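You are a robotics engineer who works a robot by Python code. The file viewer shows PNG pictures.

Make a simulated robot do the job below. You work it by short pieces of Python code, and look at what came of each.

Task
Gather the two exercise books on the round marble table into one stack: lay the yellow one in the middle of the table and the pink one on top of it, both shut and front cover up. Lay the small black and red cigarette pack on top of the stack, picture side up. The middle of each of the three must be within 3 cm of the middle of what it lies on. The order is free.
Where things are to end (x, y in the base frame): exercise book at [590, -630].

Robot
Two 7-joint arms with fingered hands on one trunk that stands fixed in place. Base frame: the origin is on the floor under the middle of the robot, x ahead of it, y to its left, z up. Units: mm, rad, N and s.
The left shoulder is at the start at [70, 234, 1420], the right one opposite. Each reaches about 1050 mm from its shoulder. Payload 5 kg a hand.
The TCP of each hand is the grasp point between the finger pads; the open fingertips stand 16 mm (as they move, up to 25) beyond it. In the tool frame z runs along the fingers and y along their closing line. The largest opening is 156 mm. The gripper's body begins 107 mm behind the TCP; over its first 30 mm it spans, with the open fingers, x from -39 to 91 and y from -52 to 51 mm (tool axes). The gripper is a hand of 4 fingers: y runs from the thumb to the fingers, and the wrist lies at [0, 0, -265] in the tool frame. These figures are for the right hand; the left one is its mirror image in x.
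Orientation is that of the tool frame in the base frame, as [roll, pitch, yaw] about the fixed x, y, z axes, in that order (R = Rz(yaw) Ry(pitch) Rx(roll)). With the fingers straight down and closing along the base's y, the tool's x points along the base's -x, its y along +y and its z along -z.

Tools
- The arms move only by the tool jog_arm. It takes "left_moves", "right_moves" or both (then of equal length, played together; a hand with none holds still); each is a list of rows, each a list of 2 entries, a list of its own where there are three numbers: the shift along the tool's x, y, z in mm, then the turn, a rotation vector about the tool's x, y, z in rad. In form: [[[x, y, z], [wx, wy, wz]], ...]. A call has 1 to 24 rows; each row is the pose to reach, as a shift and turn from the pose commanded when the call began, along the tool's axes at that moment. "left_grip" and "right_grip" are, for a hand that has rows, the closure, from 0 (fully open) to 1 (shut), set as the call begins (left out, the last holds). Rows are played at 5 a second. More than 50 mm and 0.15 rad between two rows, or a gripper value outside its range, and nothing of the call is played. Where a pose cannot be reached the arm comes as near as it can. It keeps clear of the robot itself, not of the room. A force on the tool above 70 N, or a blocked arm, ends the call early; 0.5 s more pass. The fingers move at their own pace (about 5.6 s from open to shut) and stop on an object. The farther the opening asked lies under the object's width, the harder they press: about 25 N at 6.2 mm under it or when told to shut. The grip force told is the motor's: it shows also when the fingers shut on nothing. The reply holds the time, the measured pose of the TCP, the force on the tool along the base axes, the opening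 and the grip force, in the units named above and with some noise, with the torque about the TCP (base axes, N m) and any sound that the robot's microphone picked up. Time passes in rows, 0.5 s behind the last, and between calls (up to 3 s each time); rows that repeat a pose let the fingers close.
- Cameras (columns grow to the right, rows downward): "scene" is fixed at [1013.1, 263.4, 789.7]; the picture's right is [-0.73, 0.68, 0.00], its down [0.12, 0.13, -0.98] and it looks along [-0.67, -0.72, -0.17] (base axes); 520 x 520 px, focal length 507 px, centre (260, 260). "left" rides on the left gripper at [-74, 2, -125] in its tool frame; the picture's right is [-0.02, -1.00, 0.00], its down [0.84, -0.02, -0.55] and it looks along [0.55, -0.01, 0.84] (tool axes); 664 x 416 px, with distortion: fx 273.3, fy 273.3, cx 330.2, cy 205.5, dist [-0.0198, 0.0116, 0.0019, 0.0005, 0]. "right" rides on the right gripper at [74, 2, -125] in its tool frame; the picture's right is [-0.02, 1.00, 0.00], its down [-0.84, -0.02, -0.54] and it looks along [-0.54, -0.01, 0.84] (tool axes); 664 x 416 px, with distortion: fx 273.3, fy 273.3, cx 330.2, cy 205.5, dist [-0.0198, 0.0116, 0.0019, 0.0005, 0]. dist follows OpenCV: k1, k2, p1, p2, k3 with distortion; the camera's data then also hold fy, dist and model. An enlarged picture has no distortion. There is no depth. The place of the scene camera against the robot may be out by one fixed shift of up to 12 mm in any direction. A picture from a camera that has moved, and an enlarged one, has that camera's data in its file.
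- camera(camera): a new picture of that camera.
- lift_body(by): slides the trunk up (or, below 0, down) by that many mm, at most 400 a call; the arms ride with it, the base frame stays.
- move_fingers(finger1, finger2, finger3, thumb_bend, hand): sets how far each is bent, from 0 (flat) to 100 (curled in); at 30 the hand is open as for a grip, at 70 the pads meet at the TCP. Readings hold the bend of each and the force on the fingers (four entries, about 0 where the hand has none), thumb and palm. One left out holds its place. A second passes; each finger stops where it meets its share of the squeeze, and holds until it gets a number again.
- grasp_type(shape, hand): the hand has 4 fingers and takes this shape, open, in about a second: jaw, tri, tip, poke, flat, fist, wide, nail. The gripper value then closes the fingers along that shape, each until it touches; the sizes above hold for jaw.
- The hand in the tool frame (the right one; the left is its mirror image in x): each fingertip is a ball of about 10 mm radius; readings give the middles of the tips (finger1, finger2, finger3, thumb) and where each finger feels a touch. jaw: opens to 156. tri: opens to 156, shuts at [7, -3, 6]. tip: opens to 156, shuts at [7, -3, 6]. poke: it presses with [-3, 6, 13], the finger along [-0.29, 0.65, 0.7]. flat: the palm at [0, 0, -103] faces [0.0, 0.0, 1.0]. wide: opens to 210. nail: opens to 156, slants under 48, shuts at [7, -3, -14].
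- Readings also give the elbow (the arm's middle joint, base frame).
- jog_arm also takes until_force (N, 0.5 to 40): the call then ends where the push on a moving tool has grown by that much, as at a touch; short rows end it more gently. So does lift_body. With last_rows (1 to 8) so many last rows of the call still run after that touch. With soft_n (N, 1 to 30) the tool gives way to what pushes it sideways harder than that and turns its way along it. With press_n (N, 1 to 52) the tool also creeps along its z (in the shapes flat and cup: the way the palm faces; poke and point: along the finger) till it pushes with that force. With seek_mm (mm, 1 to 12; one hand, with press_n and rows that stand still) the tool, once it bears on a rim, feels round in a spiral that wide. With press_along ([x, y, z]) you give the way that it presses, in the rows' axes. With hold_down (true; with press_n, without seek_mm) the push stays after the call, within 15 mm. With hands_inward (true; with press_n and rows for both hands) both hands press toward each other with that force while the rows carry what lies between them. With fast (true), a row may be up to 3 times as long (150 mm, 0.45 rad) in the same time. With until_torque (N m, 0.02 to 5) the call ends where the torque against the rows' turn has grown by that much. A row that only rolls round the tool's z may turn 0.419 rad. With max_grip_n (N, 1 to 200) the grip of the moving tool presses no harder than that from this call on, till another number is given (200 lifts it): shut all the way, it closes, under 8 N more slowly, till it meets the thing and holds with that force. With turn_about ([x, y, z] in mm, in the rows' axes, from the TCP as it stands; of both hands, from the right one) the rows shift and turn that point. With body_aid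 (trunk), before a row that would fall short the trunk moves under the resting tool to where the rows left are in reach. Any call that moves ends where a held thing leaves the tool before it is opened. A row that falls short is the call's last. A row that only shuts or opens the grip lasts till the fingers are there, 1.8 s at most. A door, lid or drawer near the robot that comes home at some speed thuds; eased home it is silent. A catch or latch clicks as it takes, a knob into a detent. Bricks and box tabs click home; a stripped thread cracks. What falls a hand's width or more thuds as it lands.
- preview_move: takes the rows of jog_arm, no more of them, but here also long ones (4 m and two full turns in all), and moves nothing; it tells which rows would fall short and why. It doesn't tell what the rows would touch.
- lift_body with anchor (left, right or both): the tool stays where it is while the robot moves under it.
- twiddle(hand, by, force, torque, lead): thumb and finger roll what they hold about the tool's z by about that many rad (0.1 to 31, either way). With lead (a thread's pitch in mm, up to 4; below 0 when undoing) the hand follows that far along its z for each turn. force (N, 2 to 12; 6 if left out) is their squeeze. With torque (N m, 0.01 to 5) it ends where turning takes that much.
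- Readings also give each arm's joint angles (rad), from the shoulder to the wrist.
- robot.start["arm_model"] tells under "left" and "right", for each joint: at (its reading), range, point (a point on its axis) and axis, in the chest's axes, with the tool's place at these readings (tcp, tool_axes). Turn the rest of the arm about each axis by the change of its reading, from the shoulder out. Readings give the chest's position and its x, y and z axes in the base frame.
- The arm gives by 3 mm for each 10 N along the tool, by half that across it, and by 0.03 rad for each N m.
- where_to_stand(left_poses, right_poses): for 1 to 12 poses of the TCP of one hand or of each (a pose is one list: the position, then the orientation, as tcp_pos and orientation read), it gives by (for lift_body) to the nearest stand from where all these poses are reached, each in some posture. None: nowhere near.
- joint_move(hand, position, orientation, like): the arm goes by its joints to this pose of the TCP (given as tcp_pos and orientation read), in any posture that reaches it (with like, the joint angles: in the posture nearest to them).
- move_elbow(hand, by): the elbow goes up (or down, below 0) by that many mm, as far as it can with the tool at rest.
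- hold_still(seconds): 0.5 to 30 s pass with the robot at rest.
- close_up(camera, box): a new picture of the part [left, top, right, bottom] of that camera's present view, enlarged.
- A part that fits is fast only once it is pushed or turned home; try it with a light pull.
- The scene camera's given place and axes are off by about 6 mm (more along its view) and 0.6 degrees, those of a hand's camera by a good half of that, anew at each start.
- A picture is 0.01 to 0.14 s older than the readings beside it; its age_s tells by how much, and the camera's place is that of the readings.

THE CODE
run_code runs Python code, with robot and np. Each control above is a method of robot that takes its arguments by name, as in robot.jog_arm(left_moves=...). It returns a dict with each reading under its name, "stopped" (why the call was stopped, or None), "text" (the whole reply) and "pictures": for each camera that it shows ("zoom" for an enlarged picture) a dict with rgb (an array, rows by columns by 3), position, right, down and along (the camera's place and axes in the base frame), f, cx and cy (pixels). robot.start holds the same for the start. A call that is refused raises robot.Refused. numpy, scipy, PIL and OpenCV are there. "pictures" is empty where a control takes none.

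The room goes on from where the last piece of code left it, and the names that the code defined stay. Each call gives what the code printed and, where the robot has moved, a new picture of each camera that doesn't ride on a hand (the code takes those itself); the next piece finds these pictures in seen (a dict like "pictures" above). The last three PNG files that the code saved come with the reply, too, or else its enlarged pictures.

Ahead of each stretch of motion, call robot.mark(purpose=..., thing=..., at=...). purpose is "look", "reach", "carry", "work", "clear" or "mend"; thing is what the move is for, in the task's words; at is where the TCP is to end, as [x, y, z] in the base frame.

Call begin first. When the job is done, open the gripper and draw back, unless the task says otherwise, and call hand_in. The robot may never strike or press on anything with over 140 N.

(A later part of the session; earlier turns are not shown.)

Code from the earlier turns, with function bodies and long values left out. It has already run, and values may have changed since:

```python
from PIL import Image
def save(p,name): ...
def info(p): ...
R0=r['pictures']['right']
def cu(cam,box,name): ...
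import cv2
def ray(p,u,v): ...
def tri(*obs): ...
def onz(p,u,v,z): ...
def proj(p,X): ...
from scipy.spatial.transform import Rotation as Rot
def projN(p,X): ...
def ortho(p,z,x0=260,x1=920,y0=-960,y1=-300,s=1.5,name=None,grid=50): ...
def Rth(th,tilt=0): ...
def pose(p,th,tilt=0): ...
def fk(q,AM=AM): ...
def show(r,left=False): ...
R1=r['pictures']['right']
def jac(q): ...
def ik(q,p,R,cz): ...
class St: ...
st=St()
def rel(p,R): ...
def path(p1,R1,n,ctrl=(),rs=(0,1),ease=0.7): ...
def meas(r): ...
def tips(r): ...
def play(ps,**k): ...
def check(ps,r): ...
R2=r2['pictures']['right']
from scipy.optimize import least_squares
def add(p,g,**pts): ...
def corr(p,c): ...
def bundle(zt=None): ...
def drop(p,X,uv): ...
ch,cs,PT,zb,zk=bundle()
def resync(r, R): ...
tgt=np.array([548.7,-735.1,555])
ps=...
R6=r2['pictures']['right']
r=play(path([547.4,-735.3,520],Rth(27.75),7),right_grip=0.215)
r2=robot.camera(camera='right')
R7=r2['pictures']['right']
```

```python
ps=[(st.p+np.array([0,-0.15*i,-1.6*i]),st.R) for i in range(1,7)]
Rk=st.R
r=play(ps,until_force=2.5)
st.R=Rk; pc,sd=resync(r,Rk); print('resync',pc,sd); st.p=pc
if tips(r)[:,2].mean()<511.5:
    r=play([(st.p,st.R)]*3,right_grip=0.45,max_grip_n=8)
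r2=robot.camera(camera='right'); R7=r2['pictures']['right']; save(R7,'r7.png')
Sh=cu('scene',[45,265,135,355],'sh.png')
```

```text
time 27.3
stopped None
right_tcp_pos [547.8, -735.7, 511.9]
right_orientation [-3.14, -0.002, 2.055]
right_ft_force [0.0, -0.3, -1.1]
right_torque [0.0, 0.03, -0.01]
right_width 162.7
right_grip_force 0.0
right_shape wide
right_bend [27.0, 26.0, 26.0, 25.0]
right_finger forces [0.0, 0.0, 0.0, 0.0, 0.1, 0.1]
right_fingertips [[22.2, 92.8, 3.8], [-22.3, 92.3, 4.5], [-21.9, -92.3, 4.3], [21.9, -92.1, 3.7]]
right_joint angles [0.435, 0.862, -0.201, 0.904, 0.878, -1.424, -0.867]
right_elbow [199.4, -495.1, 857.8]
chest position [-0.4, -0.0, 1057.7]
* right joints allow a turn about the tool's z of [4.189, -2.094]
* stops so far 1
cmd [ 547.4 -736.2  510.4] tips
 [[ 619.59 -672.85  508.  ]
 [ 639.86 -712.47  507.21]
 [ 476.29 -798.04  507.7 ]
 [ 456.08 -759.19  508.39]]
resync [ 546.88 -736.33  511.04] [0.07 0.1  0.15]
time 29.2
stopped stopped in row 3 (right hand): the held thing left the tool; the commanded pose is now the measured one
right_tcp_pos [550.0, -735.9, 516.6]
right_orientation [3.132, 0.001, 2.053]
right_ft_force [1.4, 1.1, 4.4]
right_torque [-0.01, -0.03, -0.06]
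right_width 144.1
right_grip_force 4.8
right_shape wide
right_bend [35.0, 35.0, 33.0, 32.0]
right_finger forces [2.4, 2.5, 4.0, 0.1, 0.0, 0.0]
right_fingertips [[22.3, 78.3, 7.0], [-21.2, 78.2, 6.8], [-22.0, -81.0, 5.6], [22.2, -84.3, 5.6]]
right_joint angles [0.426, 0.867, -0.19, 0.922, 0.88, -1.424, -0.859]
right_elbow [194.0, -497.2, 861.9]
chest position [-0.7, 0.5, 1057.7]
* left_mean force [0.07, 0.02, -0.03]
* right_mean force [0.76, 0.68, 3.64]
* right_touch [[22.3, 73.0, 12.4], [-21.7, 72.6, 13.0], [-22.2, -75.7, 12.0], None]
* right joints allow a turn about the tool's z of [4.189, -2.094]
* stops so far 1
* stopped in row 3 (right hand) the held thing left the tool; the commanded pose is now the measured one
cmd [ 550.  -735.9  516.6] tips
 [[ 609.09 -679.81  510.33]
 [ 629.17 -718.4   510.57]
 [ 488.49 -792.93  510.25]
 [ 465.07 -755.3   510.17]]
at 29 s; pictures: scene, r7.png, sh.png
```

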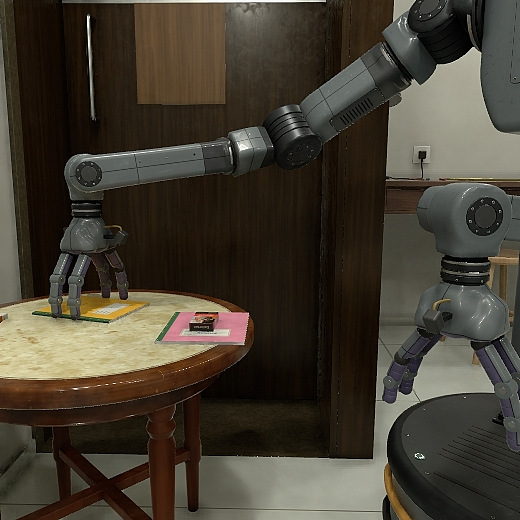

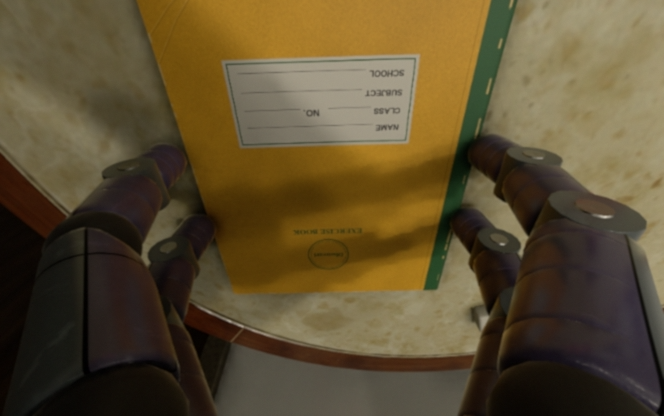

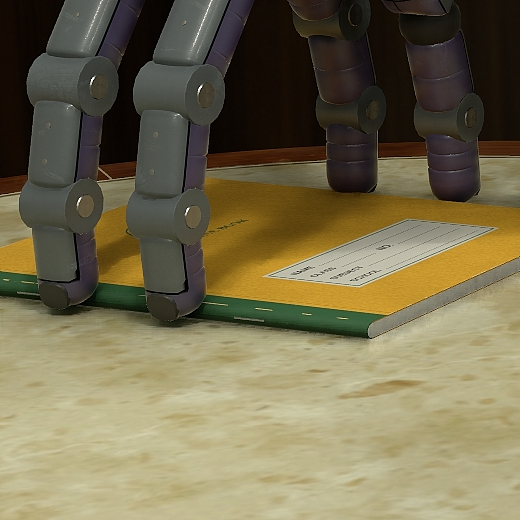

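```python
print(st.r['text'])
A=cu('right',[420,110,540,260],'a.png')
B=cu('right',[130,120,250,270],'b.png')
im=cv2.resize(Sh['rgb'],None,fx=2,fy=2,interpolation=cv2.INTER_CUBIC);q=corr(Sh,cs)
for t in tips(st.r):
    uv=proj(q,t)*2;rad=20*q['f']/((t-q['position'])@q['along']);cv2.circle(im,tuple(int(round(a)) for a in uv),int(round(rad)),(0,255,0),1)
Image.fromarray(im[200:760]).save('sh.png')
```

```text
time: 29.2
left_tcp_pos: [368.9, -24.9, 468.4]
left_orientation: [-3.141, 0.0, -3.141]
left_ft_force: [0.5, 0.2, -0.4]
left_mean force: [0.07, 0.02, -0.03]
left_torque: [-0.01, 0.01, 0.0]
left_width: 156.0
left_grip_force: 0.0
left_shape: jaw
left_bend: [30.0, 30.0, 30.0, 30.0]
left_finger forces: [0.0, 0.0, 0.0, 0.1, 0.1, 0.0]
left_fingertips: [[-21.4, 88.0, 5.5], [21.6, 87.6, 7.1], [22.5, -87.3, 6.1], [-22.5, -88.2, 5.3]]
left_joint angles: [-0.304, -0.106, -0.693, 1.854, -0.274, -1.679, 2.194]
left_elbow: [-7.5, 176.0, 720.4]
right_tcp_pos: [550.0, -735.9, 516.6]
right_orientation: [3.132, 0.001, 2.053]
right_ft_force: [1.4, 1.1, 4.4]
right_mean force: [0.76, 0.68, 3.64]
right_torque: [-0.01, -0.03, -0.06]
right_width: 144.1
right_grip_force: 4.8
right_shape: wide
right_bend: [35.0, 35.0, 33.0, 32.0]
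right_finger forces: [2.4, 2.5, 4.0, 0.1, 0.0, 0.0]
right_fingertips: [[22.3, 78.3, 7.0], [-21.2, 78.2, 6.8], [-22.0, -81.0, 5.6], [22.2, -84.3, 5.6]]
right_touch: [[22.3, 73.0, 12.4], [-21.7, 72.6, 13.0], [-22.2, -75.7, 12.0], -]
right_joint angles: [0.426, 0.867, -0.19, 0.922, 0.88, -1.424, -0.859]
right_elbow: [194.0, -497.2, 861.9]
right joints allow a turn about the tool's z of: [4.189, -2.094]
trunk travel left (down, up): [-444.0, 496.0]
chest position: [-0.7, 0.5, 1057.7]
chest axes: [[1.0, -0.0001, 0.0001], [0.0001, 1.0, -0.0002], [-0.0001, 0.0002, 1.0]]
stops so far: 1
stopped in row 3 (right hand): the held thing left the tool; the commanded pose is now the measured one
at 32 s; pictures: a.png, b.png, sh.png
```

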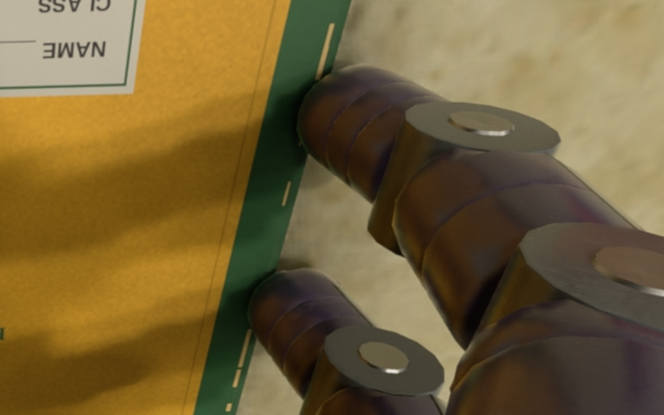

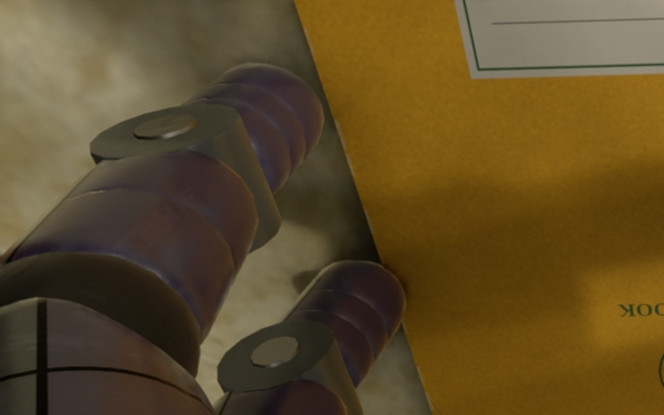

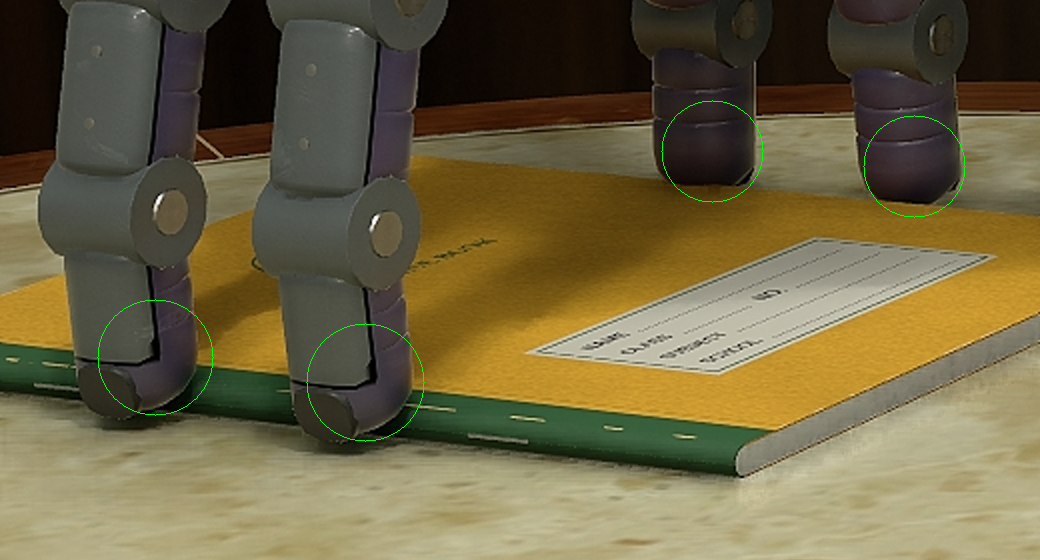

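```python
r2=robot.camera(camera='right'); R8=r2['pictures']['right']; print(R7['position'],R8['position'],A['position'])
p,R=meas(st.r)
def tool(X): return R.T@(X-p)
for uv in [(294,0),(343,145),(378,250),(431,414)]: print('fore',tool(onz(corr(B,ch),*uv,504.2)))
for uv in [(350,0),(335,55),(300,180),(282,250),(237,414)]: print('spine',tool(onz(corr(A,ch),*uv,502.5)))
for uv in [(290,0),(190,414)]: print('green',tool(onz(corr(A,ch),*uv,504.2)))
for uv in [(233,294),(438,289)]: print('top',tool(onz(corr(R7,ch),*uv,504.2)))
print(resync(st.r,R))
```

```text
[ 515.9 -672.1  639.9] [ 516.  -672.1  639.9] [ 516.  -672.1  639.9]
fore [ 39.39 -78.86  11.6 ]
fore [ 10.57 -78.65  11.64]
fore [-14.89 -78.57  11.66]
fore [-65.6  -78.83  11.71]
spine [39.91 75.03 14.78]
spine [29.97 75.11 14.79]
spine [ 4.09 75.14 14.82]
spine [-12.83  75.51  14.84]
spine [-61.7   75.85  14.89]
green [40.61 63.48 12.97]
green [-59.7   63.16  13.07]
top [-91.41 -79.11  11.73]
top [-90.12  75.15  13.21]
(array([ 548.67, -736.56,  513.36]), array([0.19, 0.19, 0.19]))
at 34 s; pictures: scene
```

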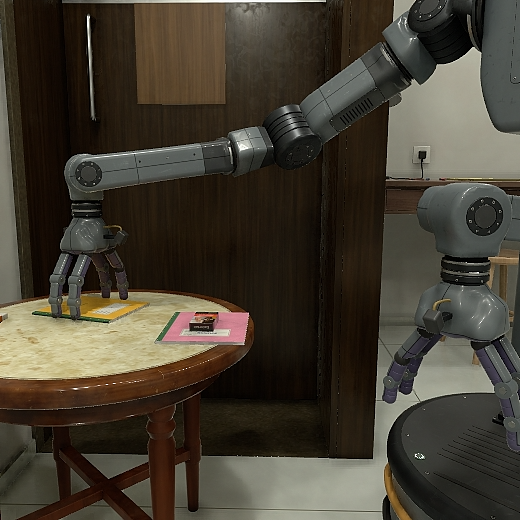

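```python
def resyncR(r,n=6):
    # commanded pose from the preview's fingertips, using long lever rows
    T=np.array(r['right_fingertips']);A_=[];B_=[];rng=np.random.default_rng(1)
    for d in [(0,0,0),(60,0,0),(-30,0,0),(0,-60,0),(0,30,0),(0,0,-80),(50,-50,-60),(0,0,-20)]:
        d=np.array(d,float)+rng.uniform(-1,1,3)
        pv=robot.preview_move(right_moves=[[list(map(float,d)),[0,0,0]]])
        k=[k for k in pv if 'fingertips' in k][0]
        A_.append(T.mean(0)+d);B_.append(np.array(pv[k]).mean(0))
    A_=np.array(A_);B_=np.array(B_)
    Rr,rs=Rot.align_vectors(B_-B_.mean(0),A_-A_.mean(0));Rm=Rr.as_matrix()
    p=B_.mean(0)-Rm@A_.mean(0);print('resync',p,Rr.as_euler('xyz').round(4).tolist(),rs);return p,Rm
st.p,st.R=resyncR(st.r)
robot.mark(purpose='mend',thing='yellow exercise book',at=[548.2,-736.5,513.5])
r=play([(np.array([548.0,-736.6,513.0]),Rth(27.75))]*2,right_grip=0.25,max_grip_n=5)
```

```text
resync [ 548.73 -736.75  513.4 ] [3.135, 0.0041, 2.0534] 0.8612093777562028
time 37.7
stopped None
right_tcp_pos [547.8, -736.3, 513.8]
right_orientation [-3.141, -0.002, 2.053]
right_ft_force [0.0, 0.1, -0.9]
right_torque [-0.01, -0.02, 0.01]
right_width 155.1
right_grip_force 0.1
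right_shape wide
right_bend [28.0, 28.0, 28.0, 31.0]
right_finger forces [0.0, 0.1, 0.1, 0.1, 0.1, 0.0]
right_fingertips [[22.2, 91.3, 5.2], [-22.3, 90.3, 5.0], [-22.1, -90.2, 5.4], [22.0, -88.8, 6.2]]
right_joint angles [0.435, 0.864, -0.199, 0.908, 0.876, -1.428, -0.864]
right_elbow [194.1, -498.7, 861.1]
chest position [-0.7, 0.1, 1057.6]
* right joints allow a turn about the tool's z of [4.189, -2.094]
* stops so far 1
cmd [ 548.  -736.6  513. ] tips
 [[ 618.39 -674.28  508.59]
 [ 638.14 -714.17  508.7 ]
 [ 478.13 -797.7   508.41]
 [ 458.91 -757.98  507.7 ]]
at 38 s; pictures: scene
```

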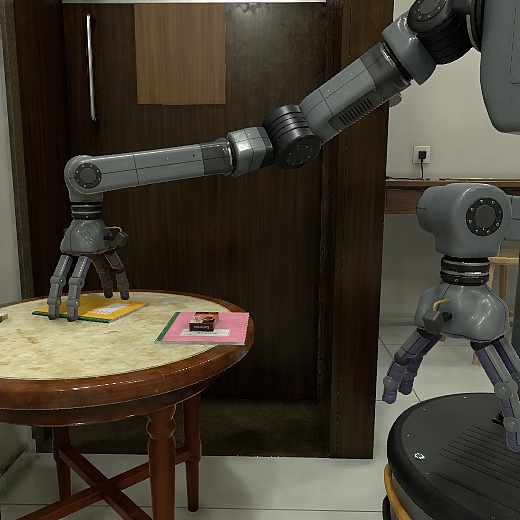

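```python
Rk=st.R
r=play([(st.p+np.array([0,0,-0.7*i]),st.R) for i in range(1,9)],until_force=2)
if r['stopped']:
    st.R=Rk; pc,sd=resync(r,Rk); print('resync',pc,sd); st.p=pc
```

```text
time 38.7
stopped stopped in row 3 (right hand): the force on the tool changed by as much as was asked; the commanded pose now lies on the row's line, as far along as the tool got
right_tcp_pos [547.8, -736.0, 513.5]
right_orientation [-3.139, -0.002, 2.053]
right_ft_force [-1.0, 0.3, 1.4]
right_torque [0.01, -0.06, -0.02]
right_width 156.9
right_grip_force 0.0
right_shape wide
right_bend [29.0, 29.0, 29.0, 29.0]
right_finger forces [0.3, 0.7, 0.5, 0.0, 0.2, 0.0]
right_fingertips [[22.4, 88.6, 6.2], [-21.8, 88.5, 6.1], [-22.4, -89.5, 5.7], [22.0, -88.8, 6.2]]
right_joint angles [0.435, 0.864, -0.199, 0.908, 0.874, -1.428, -0.862]
right_elbow [196.1, -497.9, 864.7]
chest position [-0.6, 0.1, 1057.7]
* right_touch [None, [-21.6, 89.6, 15.6], [-22.2, -88.6, 14.8], None]
* right joints allow a turn about the tool's z of [4.189, -2.094]
* stops so far 1
* stopped in row 3 (right hand) the force on the tool changed by as much as was asked; the commanded pose now lies on the row's line, as far along as the tool got
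cmd [ 547.8 -736.   513.5] tips
 [[ 615.89 -675.06  507.12]
 [ 636.3  -714.27  507.13]
 [ 478.87 -797.35  507.99]
 [ 458.9  -757.68  507.57]]
resync [ 548.25 -736.05  512.56] [0.16 0.23 0.21]
at 39 s; pictures: scene
```

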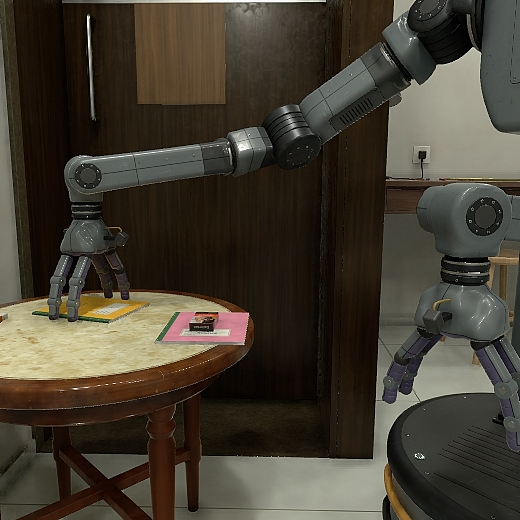

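```python
r=play([(st.p,st.R)]*4,right_grip=0.31,max_grip_n=5)
A=cu('right',[130,110,540,260],'a.png')
```

```text
time 40.1
stopped None
right_tcp_pos [547.6, -735.3, 515.9]
right_orientation [-3.141, -0.001, 2.052]
right_ft_force [0.2, -0.9, 4.1]
right_torque [0.05, -0.04, 0.0]
right_width 146.1
right_grip_force 4.7
right_shape wide
right_bend [33.0, 33.0, 33.0, 33.0]
right_finger forces [3.2, 2.8, 2.7, 0.1, 2.8, 0.0]
right_fingertips [[21.8, 80.5, 6.5], [-22.0, 81.1, 7.0], [-22.1, -81.6, 7.1], [21.9, -80.6, 6.5]]
right_joint angles [0.429, 0.866, -0.195, 0.916, 0.876, -1.429, -0.86]
right_elbow [196.2, -497.3, 857.2]
chest position [-0.8, 0.4, 1057.7]
* left_mean force [-0.05, -0.04, 0.03]
* right_mean force [0.27, -0.09, 3.07]
* right_touch [[22.0, 74.2, 12.6], [-21.7, 74.6, 11.6], [-22.2, -74.8, 10.3], [21.6, -74.8, 10.8]]
* right joints allow a turn about the tool's z of [4.189, -2.094]
* stops so far 1
cmd [ 548.25 -736.05  512.56] tips
 [[ 608.86 -678.71  509.37]
 [ 629.67 -717.26  508.83]
 [ 485.49 -792.65  508.83]
 [ 466.01 -753.19  509.47]]
at 40 s; pictures: scene, a.png
```

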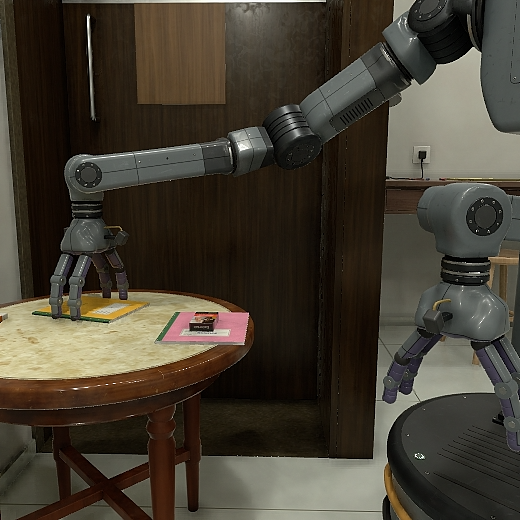

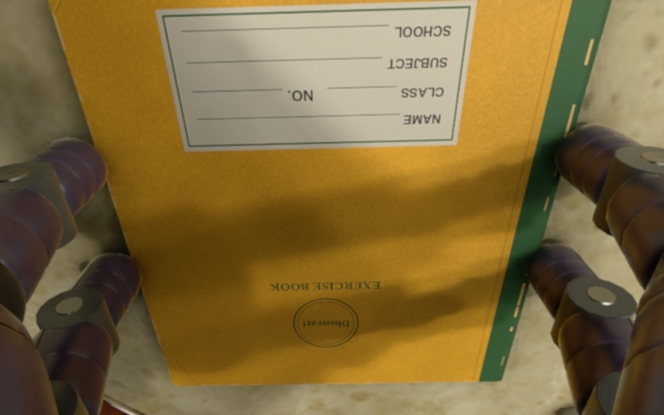

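```python
S_before=cu('scene',[75,270,160,355],'sb0.png')
robot.mark(purpose='carry',thing='yellow exercise book',at=[590,-630,516])
r=play([(st.p+np.array([0,0,d]),st.R) for d in (2,4.5,7,8.5)])
S_after=cu('scene',[75,270,160,355],'sb1.png')
A=cu('right',[130,110,540,260],'a.png')
```

```text
time 41.5
stopped stopped in row 4 (right hand): the held thing left the tool; the commanded pose is now the measured one
right_tcp_pos [546.9, -736.2, 520.0]
right_orientation [-3.138, -0.005, 2.055]
right_ft_force [0.1, 0.1, -0.3]
right_torque [0.03, 0.01, 0.01]
right_width 143.4
right_grip_force 0.1
right_shape wide
right_bend [33.0, 33.0, 33.0, 34.0]
right_finger forces [0.0, 0.0, 0.1, 0.0, 0.0, 0.0]
right_fingertips [[21.6, 81.6, 5.4], [-22.0, 81.1, 7.0], [-22.3, -81.6, 6.8], [22.2, -81.6, 7.3]]
right_joint angles [0.428, 0.873, -0.192, 0.927, 0.878, -1.442, -0.857]
right_elbow [197.3, -497.2, 864.8]
chest position [-0.5, -0.0, 1057.7]
* right joints allow a turn about the tool's z of [4.189, -2.269]
* stops so far 1
* stopped in row 4 (right hand) the held thing left the tool; the commanded pose is now the measured one
cmd [ 546.9 -736.2  520. ] tips
 [[ 609.03 -679.08  514.41]
 [ 628.88 -717.9   512.6 ]
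 [ 485.02 -793.9   513.38]
 [ 464.31 -754.52  513.1 ]]
at 42 s; pictures: scene, sb0.png, sb1.png, a.png
```

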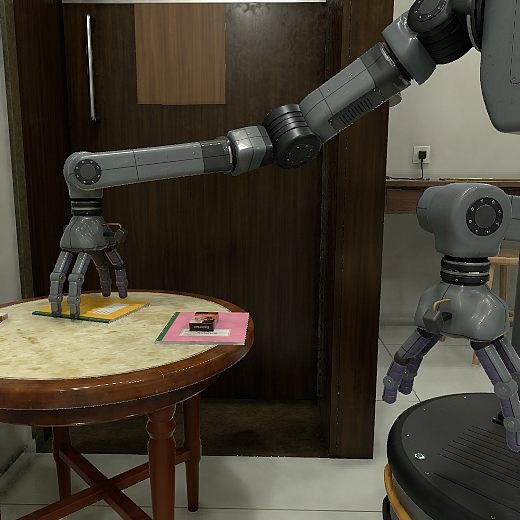

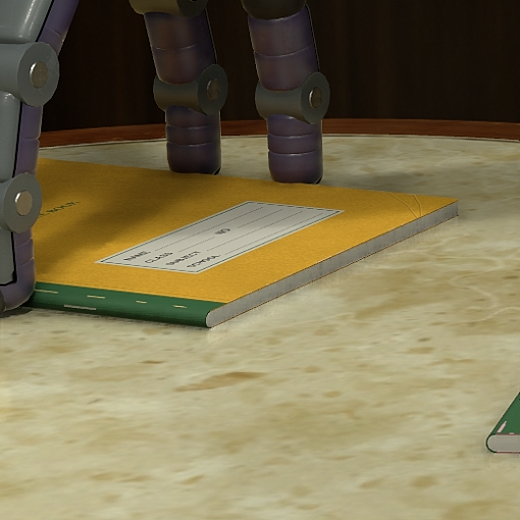

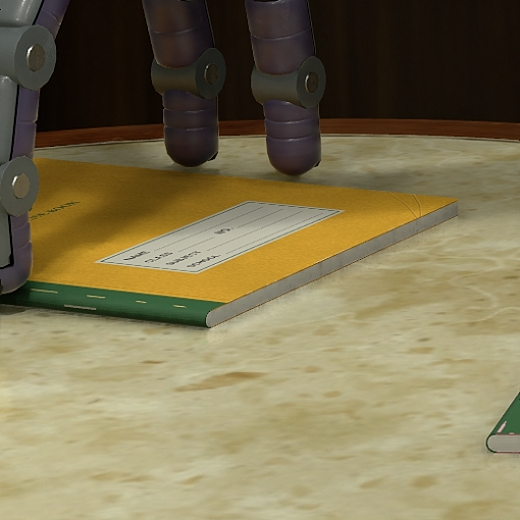

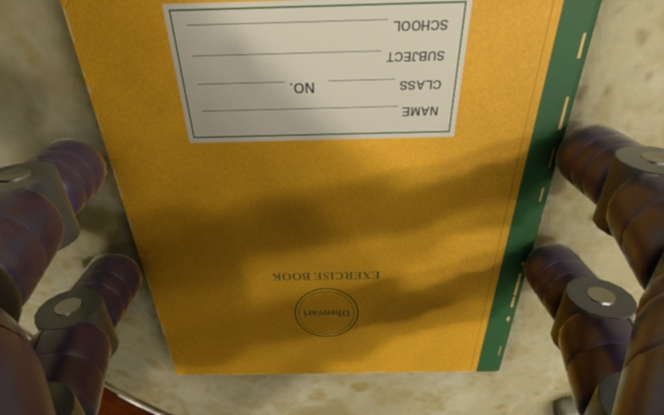

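```python
c=[cv2.resize(p['rgb'][175:255,370:480],None,fx=8,fy=8,interpolation=cv2.INTER_CUBIC) for p in (S_before,S_after)]
Image.fromarray(np.hstack(c)).save('d.png')
for x in (450,420,330):
    y0=int(200+(458-x)*0.445)-5
    for p in (S_before,S_after): print(x,y0,p['rgb'][y0:y0+28,x-1:x+2,2].mean(1).astype(int))
```

```text
450 198 [ 42  31  26  28  38  30  47  90  84  90  87  87  85  85  83  81  81  81
  81  70  59  86 106 105 102 103 107 111]
450 198 [ 41  31  28  30  37  38  65  92  93  92  89  89  88  89  90  89  86  85
  84  79  59  91 107 106 106 106 110 115]
420 211 [ 39  42  40  43  52  53  44  77 101 104 106 104 102  99 100 102 101  96
  94  92  74  72 101 116 113 115 116 114]
420 211 [ 41  45  45  48  57  46  49  93 105 105 104 103 102  99 100 101 100  99
 101  97  79  76 102 115 114 116 117 115]
330 251 [ 43  46  43  49  64  99  47  70 104  99 107 105 103 101 104 104 104 100
  95  95  91  71  63  97 102 100 101 107]
330 251 [ 46  46  44  53  73  84  54  93 106 106 104 106 105 103 102 103 102 102
 100  99  97  73  68  93  98  99 100 106]
at 42 s; pictures: d.png
```

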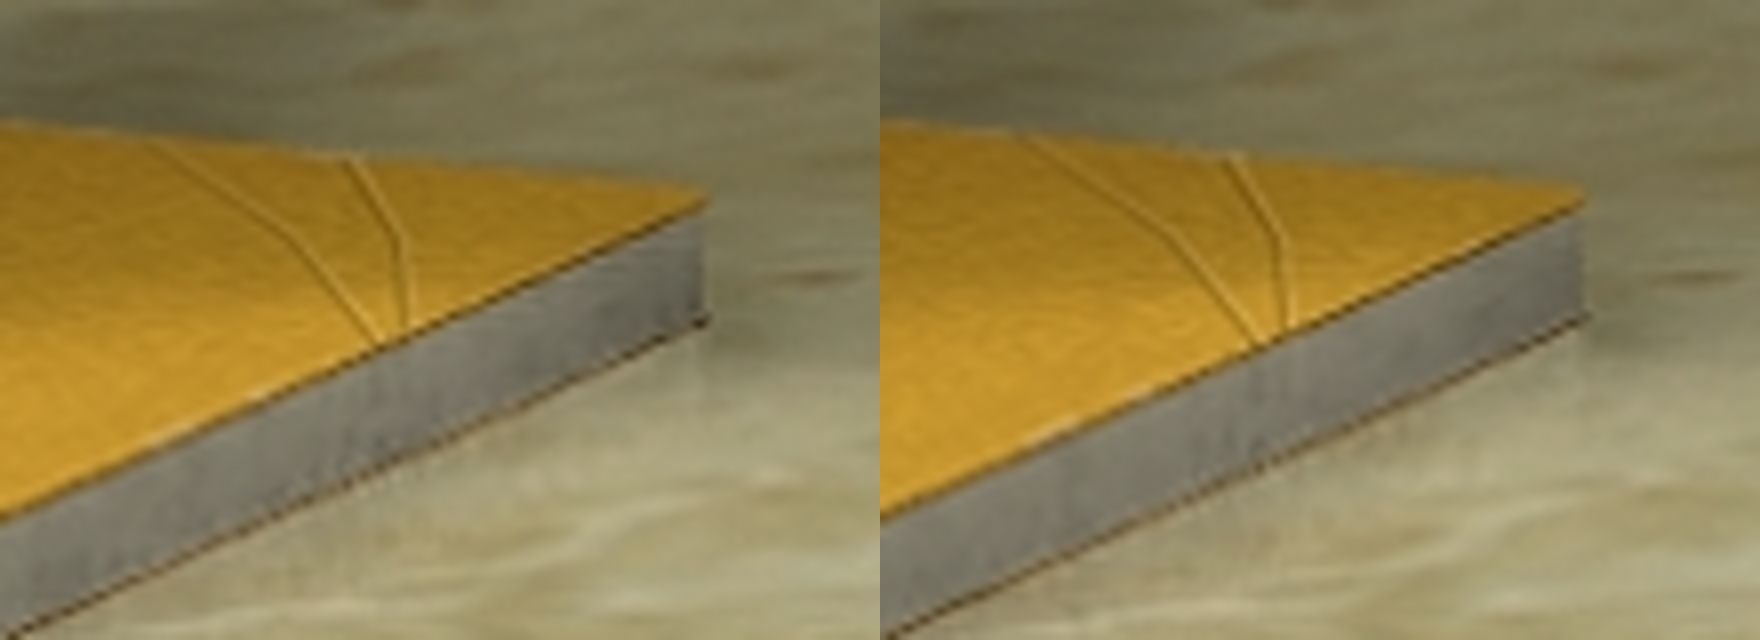

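```python
def dpost(e):
    a=np.array([-100,-467.]);b=np.array([-15,-555.]);t=np.clip((e[:2]-a)@(b-a)/((b-a)@(b-a)),0,1);return np.linalg.norm(e[:2]-a-t*(b-a))
def sim(way):
    q=np.array(st.r['right_joint angles'])
    for a,b in zip(way[:-1],way[1:]):
        es=[]
        for s in np.linspace(0,1,9)[1:]:
            q,e=ik(q,np.array(a[0])*(1-s)+np.array(b[0])*s,Rth(a[1]*(1-s)+b[1]*s),1057.7);es.append(round(dpost(e)))
        print(b,q,e,min(es))
    print()
Y=([548,-736,515],27.7)
sim([Y,([590,-630,515],27.7),([452,-469,560],44.8),([452,-469,510],44.8),([380,-403,500],44.8),([380,-403,530],44.8),([553,-650,510],117.7)])
sim([Y,([590,-630,515],-45.2),([452,-469,560],44.8),([452,-469,510],44.8),([380,-403,500],44.8),([380,-403,530],44.8),([560,-600,510],44.8)])
sim([Y,([590,-630,515],-10),([452,-469,560],-135.2),([452,-469,510],-135.2),([380,-403,500],-135.2),([380,-403,530],-135.2),([550,-622,510],-100)])
# table circle from the first hand picture
o=ortho(corr(R0,ch),498.2,260,920,-960,-300,2,grid=0).astype(float)
def radial(o,ang,rs,c=(590,-630)):
    x=(c[0]+rs*np.cos(ang)-260)*2;y=(-300-(c[1]+rs*np.sin(ang)))*2
    return cv2.remap(o.astype(np.float32),x[None].astype(np.float32),y[None].astype(np.float32),cv2.INTER_LINEAR)[0]
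for pic in (R0,R1,R2):
    o=ortho(corr(pic,ch),498.2,260,920,-960,-300,2,grid=0);pts=[]
    for a in np.radians(np.arange(0,360,3)):
        rs=np.arange(255,290,.5);c=radial(o,a,rs)
        if c[0,1]>70 and abs(c[0,0]-c[0,1])<30 and c[-1,0]>1.4*c[-1,1] and 25<c[-1,0]<130:
            g=c[:,1];th=(g[:6].mean()+g[-6:].mean())/2;i=np.where(g>th)[0][-1];pts.append([590+rs[i]*np.cos(a),-630+rs[i]*np.sin(a)])
    pts=np.array(pts);s=least_squares(lambda x:np.linalg.norm(pts-x[:2],axis=1)-x[2],[590,-630,270],loss='soft_l1');print(len(pts),s.x,np.median(abs(s.fun)))
Sh=cu('scene',[180,290,265,375],'sh.png');q=corr(Sh,cs)
im=cv2.resize((255*(Sh['rgb']/255.)**.6).astype(np.uint8),None,fx=2,fy=2,interpolation=cv2.INTER_CUBIC)
for rr,zz,col in [(270,499,(0,255,0)),(285,499,(0,255,255)),(300,499,(255,0,0)),(300,485,(255,255,0))]:
    for a in np.radians(np.arange(0,360,.7)):
        uv=proj(q,[587+rr*np.cos(a),-631+rr*np.sin(a),zz])*2;cv2.circle(im,(int(uv[0]),int(uv[1])),1,col,-1)
Image.fromarray(im).save('sh.png')
```

```text
([590, -630, 515], 27.7) [ 0.36  0.79 -0.21  1.17  0.81 -1.5  -0.63] [ 187.92 -478.43  833.09] 212
([452, -469, 560], 44.8) [-0.36  0.85  0.1   2.04  0.83 -1.6  -0.49] [  20.15 -500.41  832.65] 63
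([452, -469, 510], 44.8) [-0.34  0.83  0.02  1.95  0.78 -1.51 -0.51] [  22.55 -492.89  823.52] 64
([380, -403, 500], 44.8) [-0.58  0.76  0.04  2.18  0.65 -1.48 -0.4 ] [ -41.13 -477.37  828.42] 35
([380, -403, 530], 44.8) [-0.6   0.77  0.1   2.24  0.68 -1.54 -0.39] [ -43.69 -480.76  833.36] 31
([553, -650, 510], 117.7) [ 0.26  1.01 -0.36  1.27  1.06 -1.37 -2.13] [ 150.25 -524.18  874.91] 34

([590, -630, 515], -45.2) [ 0.36  0.65 -0.03  1.14  0.61 -1.57  0.55] [ 200.02 -445.69  807.85] 217
([452, -469, 560], 44.8) [-0.36  0.86  0.1   2.04  0.84 -1.6  -0.49] [  20.35 -502.67  835.31] 62
([452, -469, 510], 44.8) [-0.34  0.84  0.01  1.95  0.79 -1.5  -0.51] [  22.93 -495.12  825.94] 62
([380, -403, 500], 44.8) [-0.58  0.77  0.04  2.18  0.65 -1.48 -0.39] [ -40.3  -480.01  830.85] 34
([380, -403, 530], 44.8) [-0.6   0.78  0.09  2.24  0.69 -1.53 -0.39] [ -42.98 -483.4   835.94] 30
([560, -600, 510], 44.8) [ 0.18  0.87 -0.2   1.38  0.89 -1.47 -0.8 ] [ 143.49 -497.8   836.12] 39

([590, -630, 515], -10) [ 0.35  0.72 -0.12  1.15  0.72 -1.53 -0.02] [ 193.01 -462.64  819.56] 216
([452, -469, 560], -135.2) [-0.05  0.11  0.34  1.94  0.13 -1.92  2.07] [  81.93 -283.46  708.72] 193
([452, -469, 510], -135.2) [-0.08  0.1   0.33  1.85  0.13 -1.81  2.07] [  71.87 -279.66  708.  ] 254
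([380, -403, 500], -135.2) [-0.32 -0.04  0.27  2.08  0.05 -1.77  2.1 ] [  -8.83 -227.88  713.87] 251
([380, -403, 530], -135.2) [-0.3  -0.04  0.27  2.14  0.05 -1.84  2.1 ] [  -4.08 -229.17  712.8 ] 256
([550, -622, 510], -100) [ 0.24  0.51  0.21  1.28  0.42 -1.65  1.42] [ 174.14 -410.3   770.89] 225

66 [ 588.52 -632.66  268.74] 0.2889615737034319
60 [ 589.18 -634.72  269.84] 0.3328100445166058
41 [ 589.41 -634.91  268.1 ] 0.3745530822582168
at 42 s; pictures: sh.png
```

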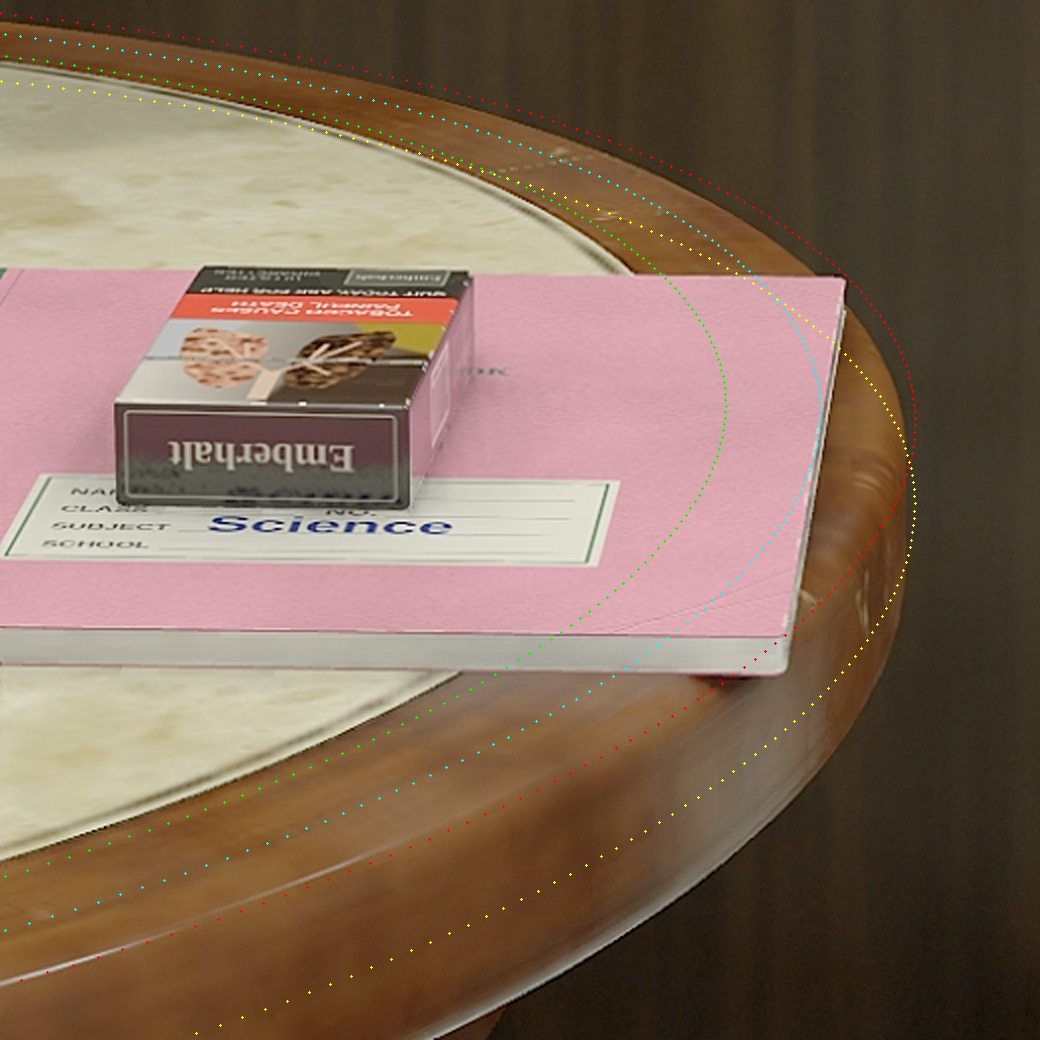

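```python
st.p,st.R=resyncR(st.r)
robot.mark(purpose='mend',thing='yellow exercise book',at=[547.8,-736,517])
Rk=Rth(27.7)
r=play([(np.array([547.8,-736.0,z]),Rk) for z in (518,516.5,515.2,514.5)],right_grip=0.33,max_grip_n=5)
```

```text
resync [ 547.64 -736.94  520.55] [-3.1394, -0.0012, 2.0532] 0.40570621574943433
time 42.8
stopped None
right_tcp_pos [547.9, -737.4, 519.1]
right_orientation [-3.139, 0.001, 2.053]
right_ft_force [0.1, -0.4, 7.1]
right_torque [-0.04, 0.05, -0.03]
right_width 138.6
right_grip_force 1.9
right_shape wide
right_bend [36.0, 36.0, 35.0, 35.0]
right_finger forces [2.0, 1.8, 1.9, 0.0, 2.2, 0.1]
right_fingertips [[22.0, 77.7, 7.0], [-21.8, 76.2, 6.9], [-22.0, -78.2, 6.5], [22.8, -77.0, 7.0]]
right_joint angles [0.431, 0.867, -0.195, 0.92, 0.874, -1.436, -0.857]
right_elbow [196.2, -495.9, 861.1]
chest position [-0.1, 1.6, 1057.8]
* right_touch [[22.0, 72.7, 15.2], [-21.5, 72.8, 15.6], [-22.3, -76.3, 14.5], [22.6, -76.1, 15.1]]
* right joints allow a turn about the tool's z of [4.189, -2.094]
* stops so far 1
cmd [ 547.8 -736.   514.5] tips
 [[ 606.53 -681.89  511.88]
 [ 625.51 -721.39  512.02]
 [ 488.81 -793.17  512.82]
 [ 469.09 -752.92  512.28]]
at 43 s; pictures: scene
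```

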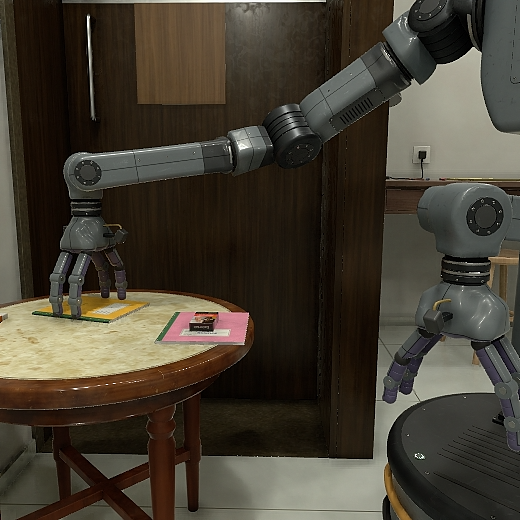

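```python
r=play([(np.array([547.6,-736.4,z]),Rk) for z in (513.5,512.7,512.7)],right_grip=0.30,max_grip_n=5)
```

```text
time 43.9
stopped None
right_tcp_pos [549.3, -737.9, 513.4]
right_orientation [3.141, -0.004, 2.055]
right_ft_force [-0.4, -0.6, 2.5]
right_torque [0.05, -0.05, -0.02]
right_width 147.6
right_grip_force 0.0
right_shape wide
right_bend [32.0, 32.0, 32.0, 32.0]
right_finger forces [0.9, 0.7, 0.4, 0.0, 0.4, 0.0]
right_fingertips [[23.1, 83.8, 6.7], [-21.9, 83.9, 5.9], [-22.2, -83.8, 6.1], [22.1, -83.7, 5.9]]
right_joint angles [0.438, 0.862, -0.199, 0.902, 0.874, -1.426, -0.866]
right_elbow [197.9, -496.1, 860.2]
chest position [0.2, 1.1, 1057.8]
* right_touch [[22.0, 83.7, 14.4], [-22.3, 84.1, 15.1], [-21.2, -82.1, 13.0], [21.8, -84.8, 13.9]]
* right joints allow a turn about the tool's z of [4.189, -2.094]
* stops so far 1
cmd [ 547.6 -736.4  512.7] tips
 [[ 612.7  -678.42  506.84]
 [ 633.74 -718.2   507.46]
 [ 485.46 -796.53  507.16]
 [ 464.93 -757.28  507.54]]
at 44 s; pictures: scene
```

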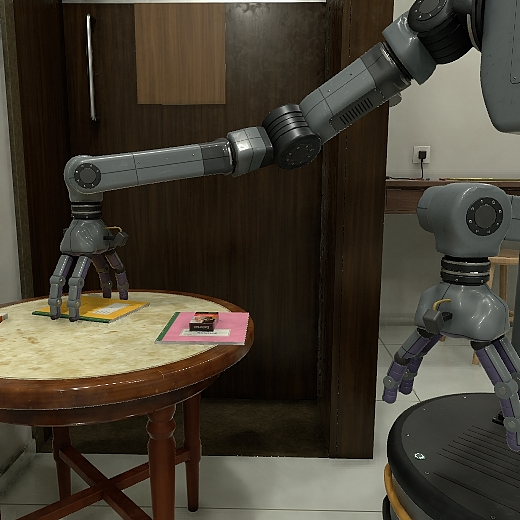

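```python
robot.mark(purpose='carry',thing='yellow exercise book',at=[589,-632.6,515])
ps=[(st.p,st.R)]+path([589,-632.6,512.5],Rth(-45.0),20,ease=0.8)
r=play(ps,right_grip=0.322,max_grip_n=5)
r2=robot.camera(camera='right'); R9=r2['pictures']['right']; save(R9,'r9.png')
ortho(corr(R9,ch),504,430,750,-790,-470,2.5,name='o.png');
```

```text
time 48.6
stopped None
right_tcp_pos [587.6, -636.0, 519.6]
right_orientation [3.141, 0.002, 0.794]
right_ft_force [-0.4, -1.1, 8.5]
right_torque [0.01, 0.07, 0.22]
right_width 141.8
right_grip_force 3.2
right_shape wide
right_bend [35.0, 34.0, 36.0, 34.0]
right_finger forces [1.9, 3.2, 2.5, 0.0, 3.6, 0.0]
right_fingertips [[21.7, 76.8, 8.5], [-21.9, 78.7, 7.0], [-22.1, -75.6, 7.8], [21.6, -79.3, 7.0]]
right_joint angles [0.365, 0.649, -0.01, 1.131, 0.604, -1.573, 0.524]
right_elbow [201.1, -447.0, 808.9]
chest position [-0.4, 1.6, 1057.8]
* right_touch [[21.5, 73.2, 15.3], [-22.0, 77.6, 15.3], [-22.0, -72.2, 14.4], [21.1, -77.2, 14.8]]
* right joints allow a turn about the tool's z of [2.967, -3.665]
* stops so far 1
cmd [ 589.  -632.6  512.5] tips
 [[ 657.57 -674.38  511.1 ]
 [ 628.37 -706.8   512.69]
 [ 518.19 -598.78  511.8 ]
 [ 546.18 -565.02  512.51]]
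at 49 s; pictures: scene, r9.png, o.png
```

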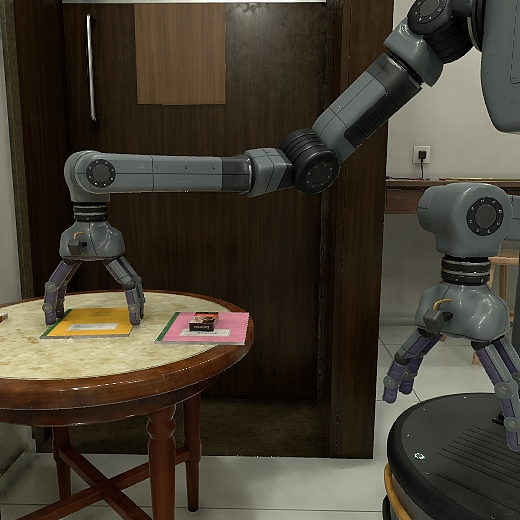

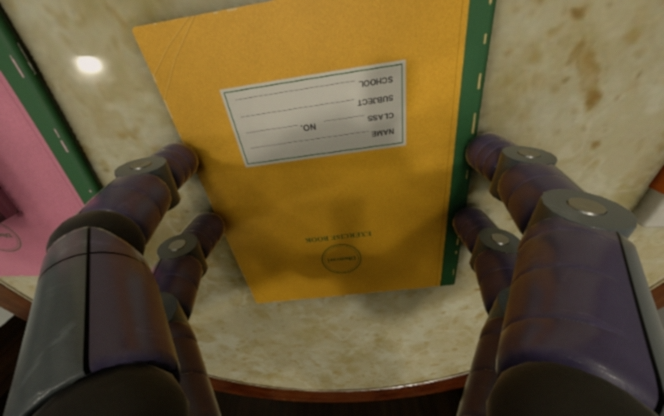

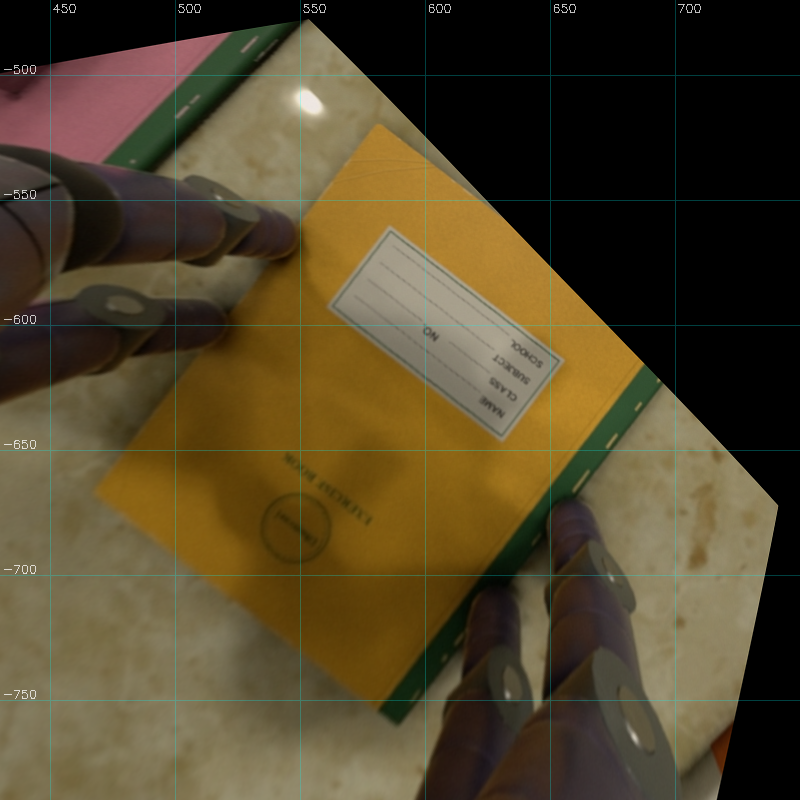

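```python
C=np.array([589,-634,0.]);U=np.array([-1,1,0])/2**.5;V=np.array([1,1,0])/2**.5
def uvz(u,v,z): return C+u*U+v*V+np.array([0,0,z])
def touv(X): X=np.array(X)-C; return np.stack([X@U,X@V,X[...,2]],-1)
q9=corr(R9,ch);YC=[onz(q9,*uv,504) for uv in [(133,27),(257,303),(456,285)]];print(YC,(YC[0]+YC[2])/2)
robot.mark(purpose='clear',thing='yellow exercise book',at=[588,-634.5,523])
r=play([(np.array([588.4,-634,518]),st.R),(np.array([588,-634.5,522]),st.R),(np.array([588,-634.5,524]),st.R)],right_grip=0.25)
if not r['stopped']:
    robot.mark(purpose='reach',thing='pink exercise book',at=list(map(float,uvz(32,20,520.6))))
    r=play(path(uvz(32,20,520.6),Rth(-45,-4),6,ctrl=[uvz(18,12,528)],rs=(0.1,1)))
print(touv(tips(r)))
r2=robot.camera(camera='right'); R10=r2['pictures']['right']; save(R10,'r10.png')
Sh=cu('scene',[115,275,200,360],'sh.png')
```

```text
[array([ 581.91, -519.47,  504.  ]), array([ 467.46, -667.34,  504.  ]), array([ 589.61, -762.6 ,  504.  ])] [ 585.76 -641.03  504.  ]
time 49.6
stopped None
right_tcp_pos [588.6, -635.8, 523.7]
right_orientation [3.139, -0.001, 0.787]
right_ft_force [0.6, 0.0, 0.1]
right_torque [0.0, -0.05, -0.02]
right_width 155.9
right_grip_force 0.1
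right_shape wide
right_bend [29.0, 29.0, 29.0, 31.0]
right_finger forces [0.0, 0.0, 0.0, 0.0, 0.0, 0.1]
right_fingertips [[22.4, 87.7, 6.1], [-22.2, 88.9, 5.5], [-21.6, -88.8, 6.2], [22.3, -89.0, 5.5]]
right_joint angles [0.36, 0.653, -0.002, 1.15, 0.604, -1.587, 0.536]
right_elbow [200.5, -447.1, 807.5]
chest position [-0.4, -0.9, 1058.4]
* right joints allow a turn about the tool's z of [2.967, -3.665]
* stops so far 1
cmd [ 588.  -634.5  524. ] tips
 [[ 666.54 -681.86  517.85]
 [ 635.9  -714.29  518.41]
 [ 510.48 -588.41  517.25]
 [ 541.32 -557.18  517.99]]
time 51.1
stopped None
right_tcp_pos [581.2, -597.5, 520.8]
right_orientation [3.073, -0.004, 0.786]
right_ft_force [0.0, -0.4, 0.4]
right_torque [-0.07, 0.0, -0.01]
right_width 156.5
right_grip_force 0.0
right_shape wide
right_bend [29.0, 29.0, 29.0, 30.0]
right_finger forces [0.0, 0.0, 0.1, 0.1, 0.0, 0.0]
right_fingertips [[22.4, 87.7, 6.1], [-22.2, 88.9, 5.5], [-21.6, -88.8, 6.2], [22.3, -89.0, 5.5]]
right_joint angles [0.209, 0.611, 0.04, 1.365, 0.546, -1.574, 0.634]
right_elbow [162.1, -434.2, 783.5]
chest position [-0.4, -1.0, 1058.4]
* right joints allow a turn about the tool's z of [3.142, -3.84]
* stops so far 1
cmd [ 580.51 -597.23  520.6 ] tips
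 [[ 659.23 -643.78  520.81]
 [ 628.53 -676.15  521.32]
 [ 503.59 -550.44  508.44]
 [ 534.44 -519.21  509.3 ]]
[[-56.57  42.75 520.81]
 [-57.76  -1.85 521.32]
 [119.48  -1.31 508.44]
 [119.75  42.59 509.3 ]]
at 51 s; pictures: scene, r10.png, sh.png
```

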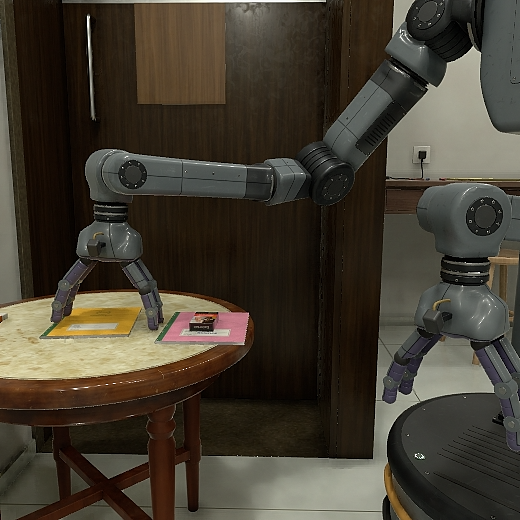

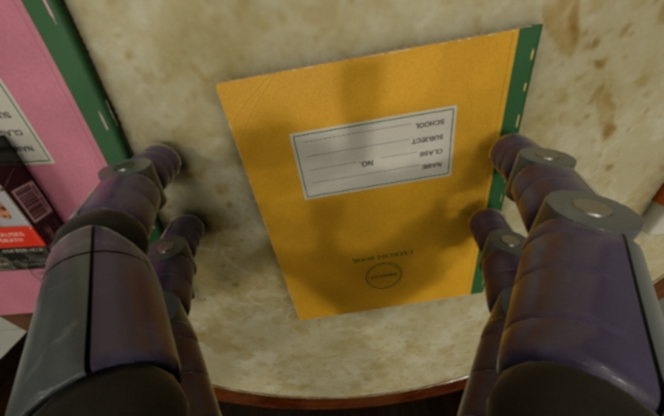

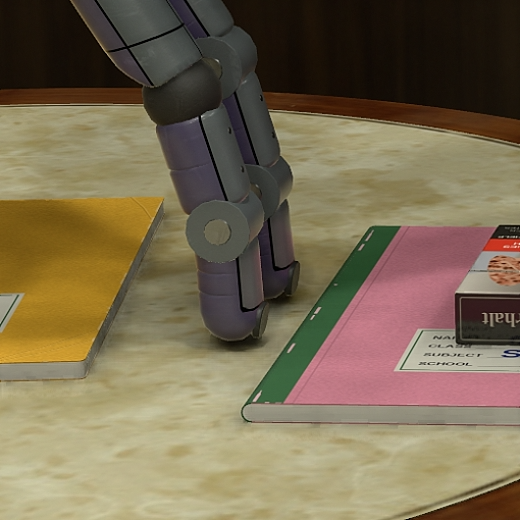

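```python
q=corr(R10,ch);YC=np.array([onz(q,*uv,504) for uv in [(216,84),(299,321),(543,23)]]);print(YC,(YC[1]+YC[2])/2)
robot.mark(purpose='work',thing='pink exercise book',at=list(map(float,uvz(97,13,519.7))))
r=play(path(uvz(97,13,519.7),Rth(-44,-4),11,ctrl=[uvz(42,20,519.0),uvz(72,16,519.7)]))
print(touv(tips(r)))
r2=robot.camera(camera='right'); R11=r2['pictures']['right']; save(R11,'r11.png')
Sh=cu('scene',[165,265,295,395],'sh.png')
```

```text
[[ 583.5  -520.19  504.  ]
 [ 468.54 -668.52  504.  ]
 [ 706.02 -613.06  504.  ]] [ 587.28 -640.79  504.  ]
time 53.6
stopped None
right_tcp_pos [529.5, -555.9, 519.3]
right_orientation [3.072, -0.003, 0.804]
right_ft_force [0.5, -0.9, 0.5]
right_torque [0.03, -0.01, -0.03]
right_width 156.1
right_grip_force 0.1
right_shape wide
right_bend [29.0, 29.0, 30.0, 30.0]
right_finger forces [0.0, 0.0, 0.0, 0.0, 0.7, 0.0]
right_fingertips [[22.4, 87.7, 6.1], [-22.2, 88.9, 5.5], [-22.4, -87.9, 4.6], [22.0, -88.0, 5.5]]
right_joint angles [-0.009, 0.581, 0.115, 1.623, 0.539, -1.613, 0.698]
right_elbow [101.6, -431.0, 764.8]
chest position [-0.6, -0.4, 1057.5]
* right_touch [None, None, None, [25.2, -92.6, 12.9]]
* right joints allow a turn about the tool's z of [3.316, -4.014]
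* stops so far 1
cmd [ 529.6  -556.22  519.7 ] tips
 [[ 608.35 -600.77  519.38]
 [ 578.24 -633.69  519.93]
 [ 451.06 -511.39  508.53]
 [ 481.85 -479.39  507.76]]
[[  9.82  37.18 519.38]
 [  7.83  -7.39 519.93]
 [184.23 -10.84 508.53]
 [185.1   33.56 507.76]]
at 54 s; pictures: scene, r11.png, sh.png
```

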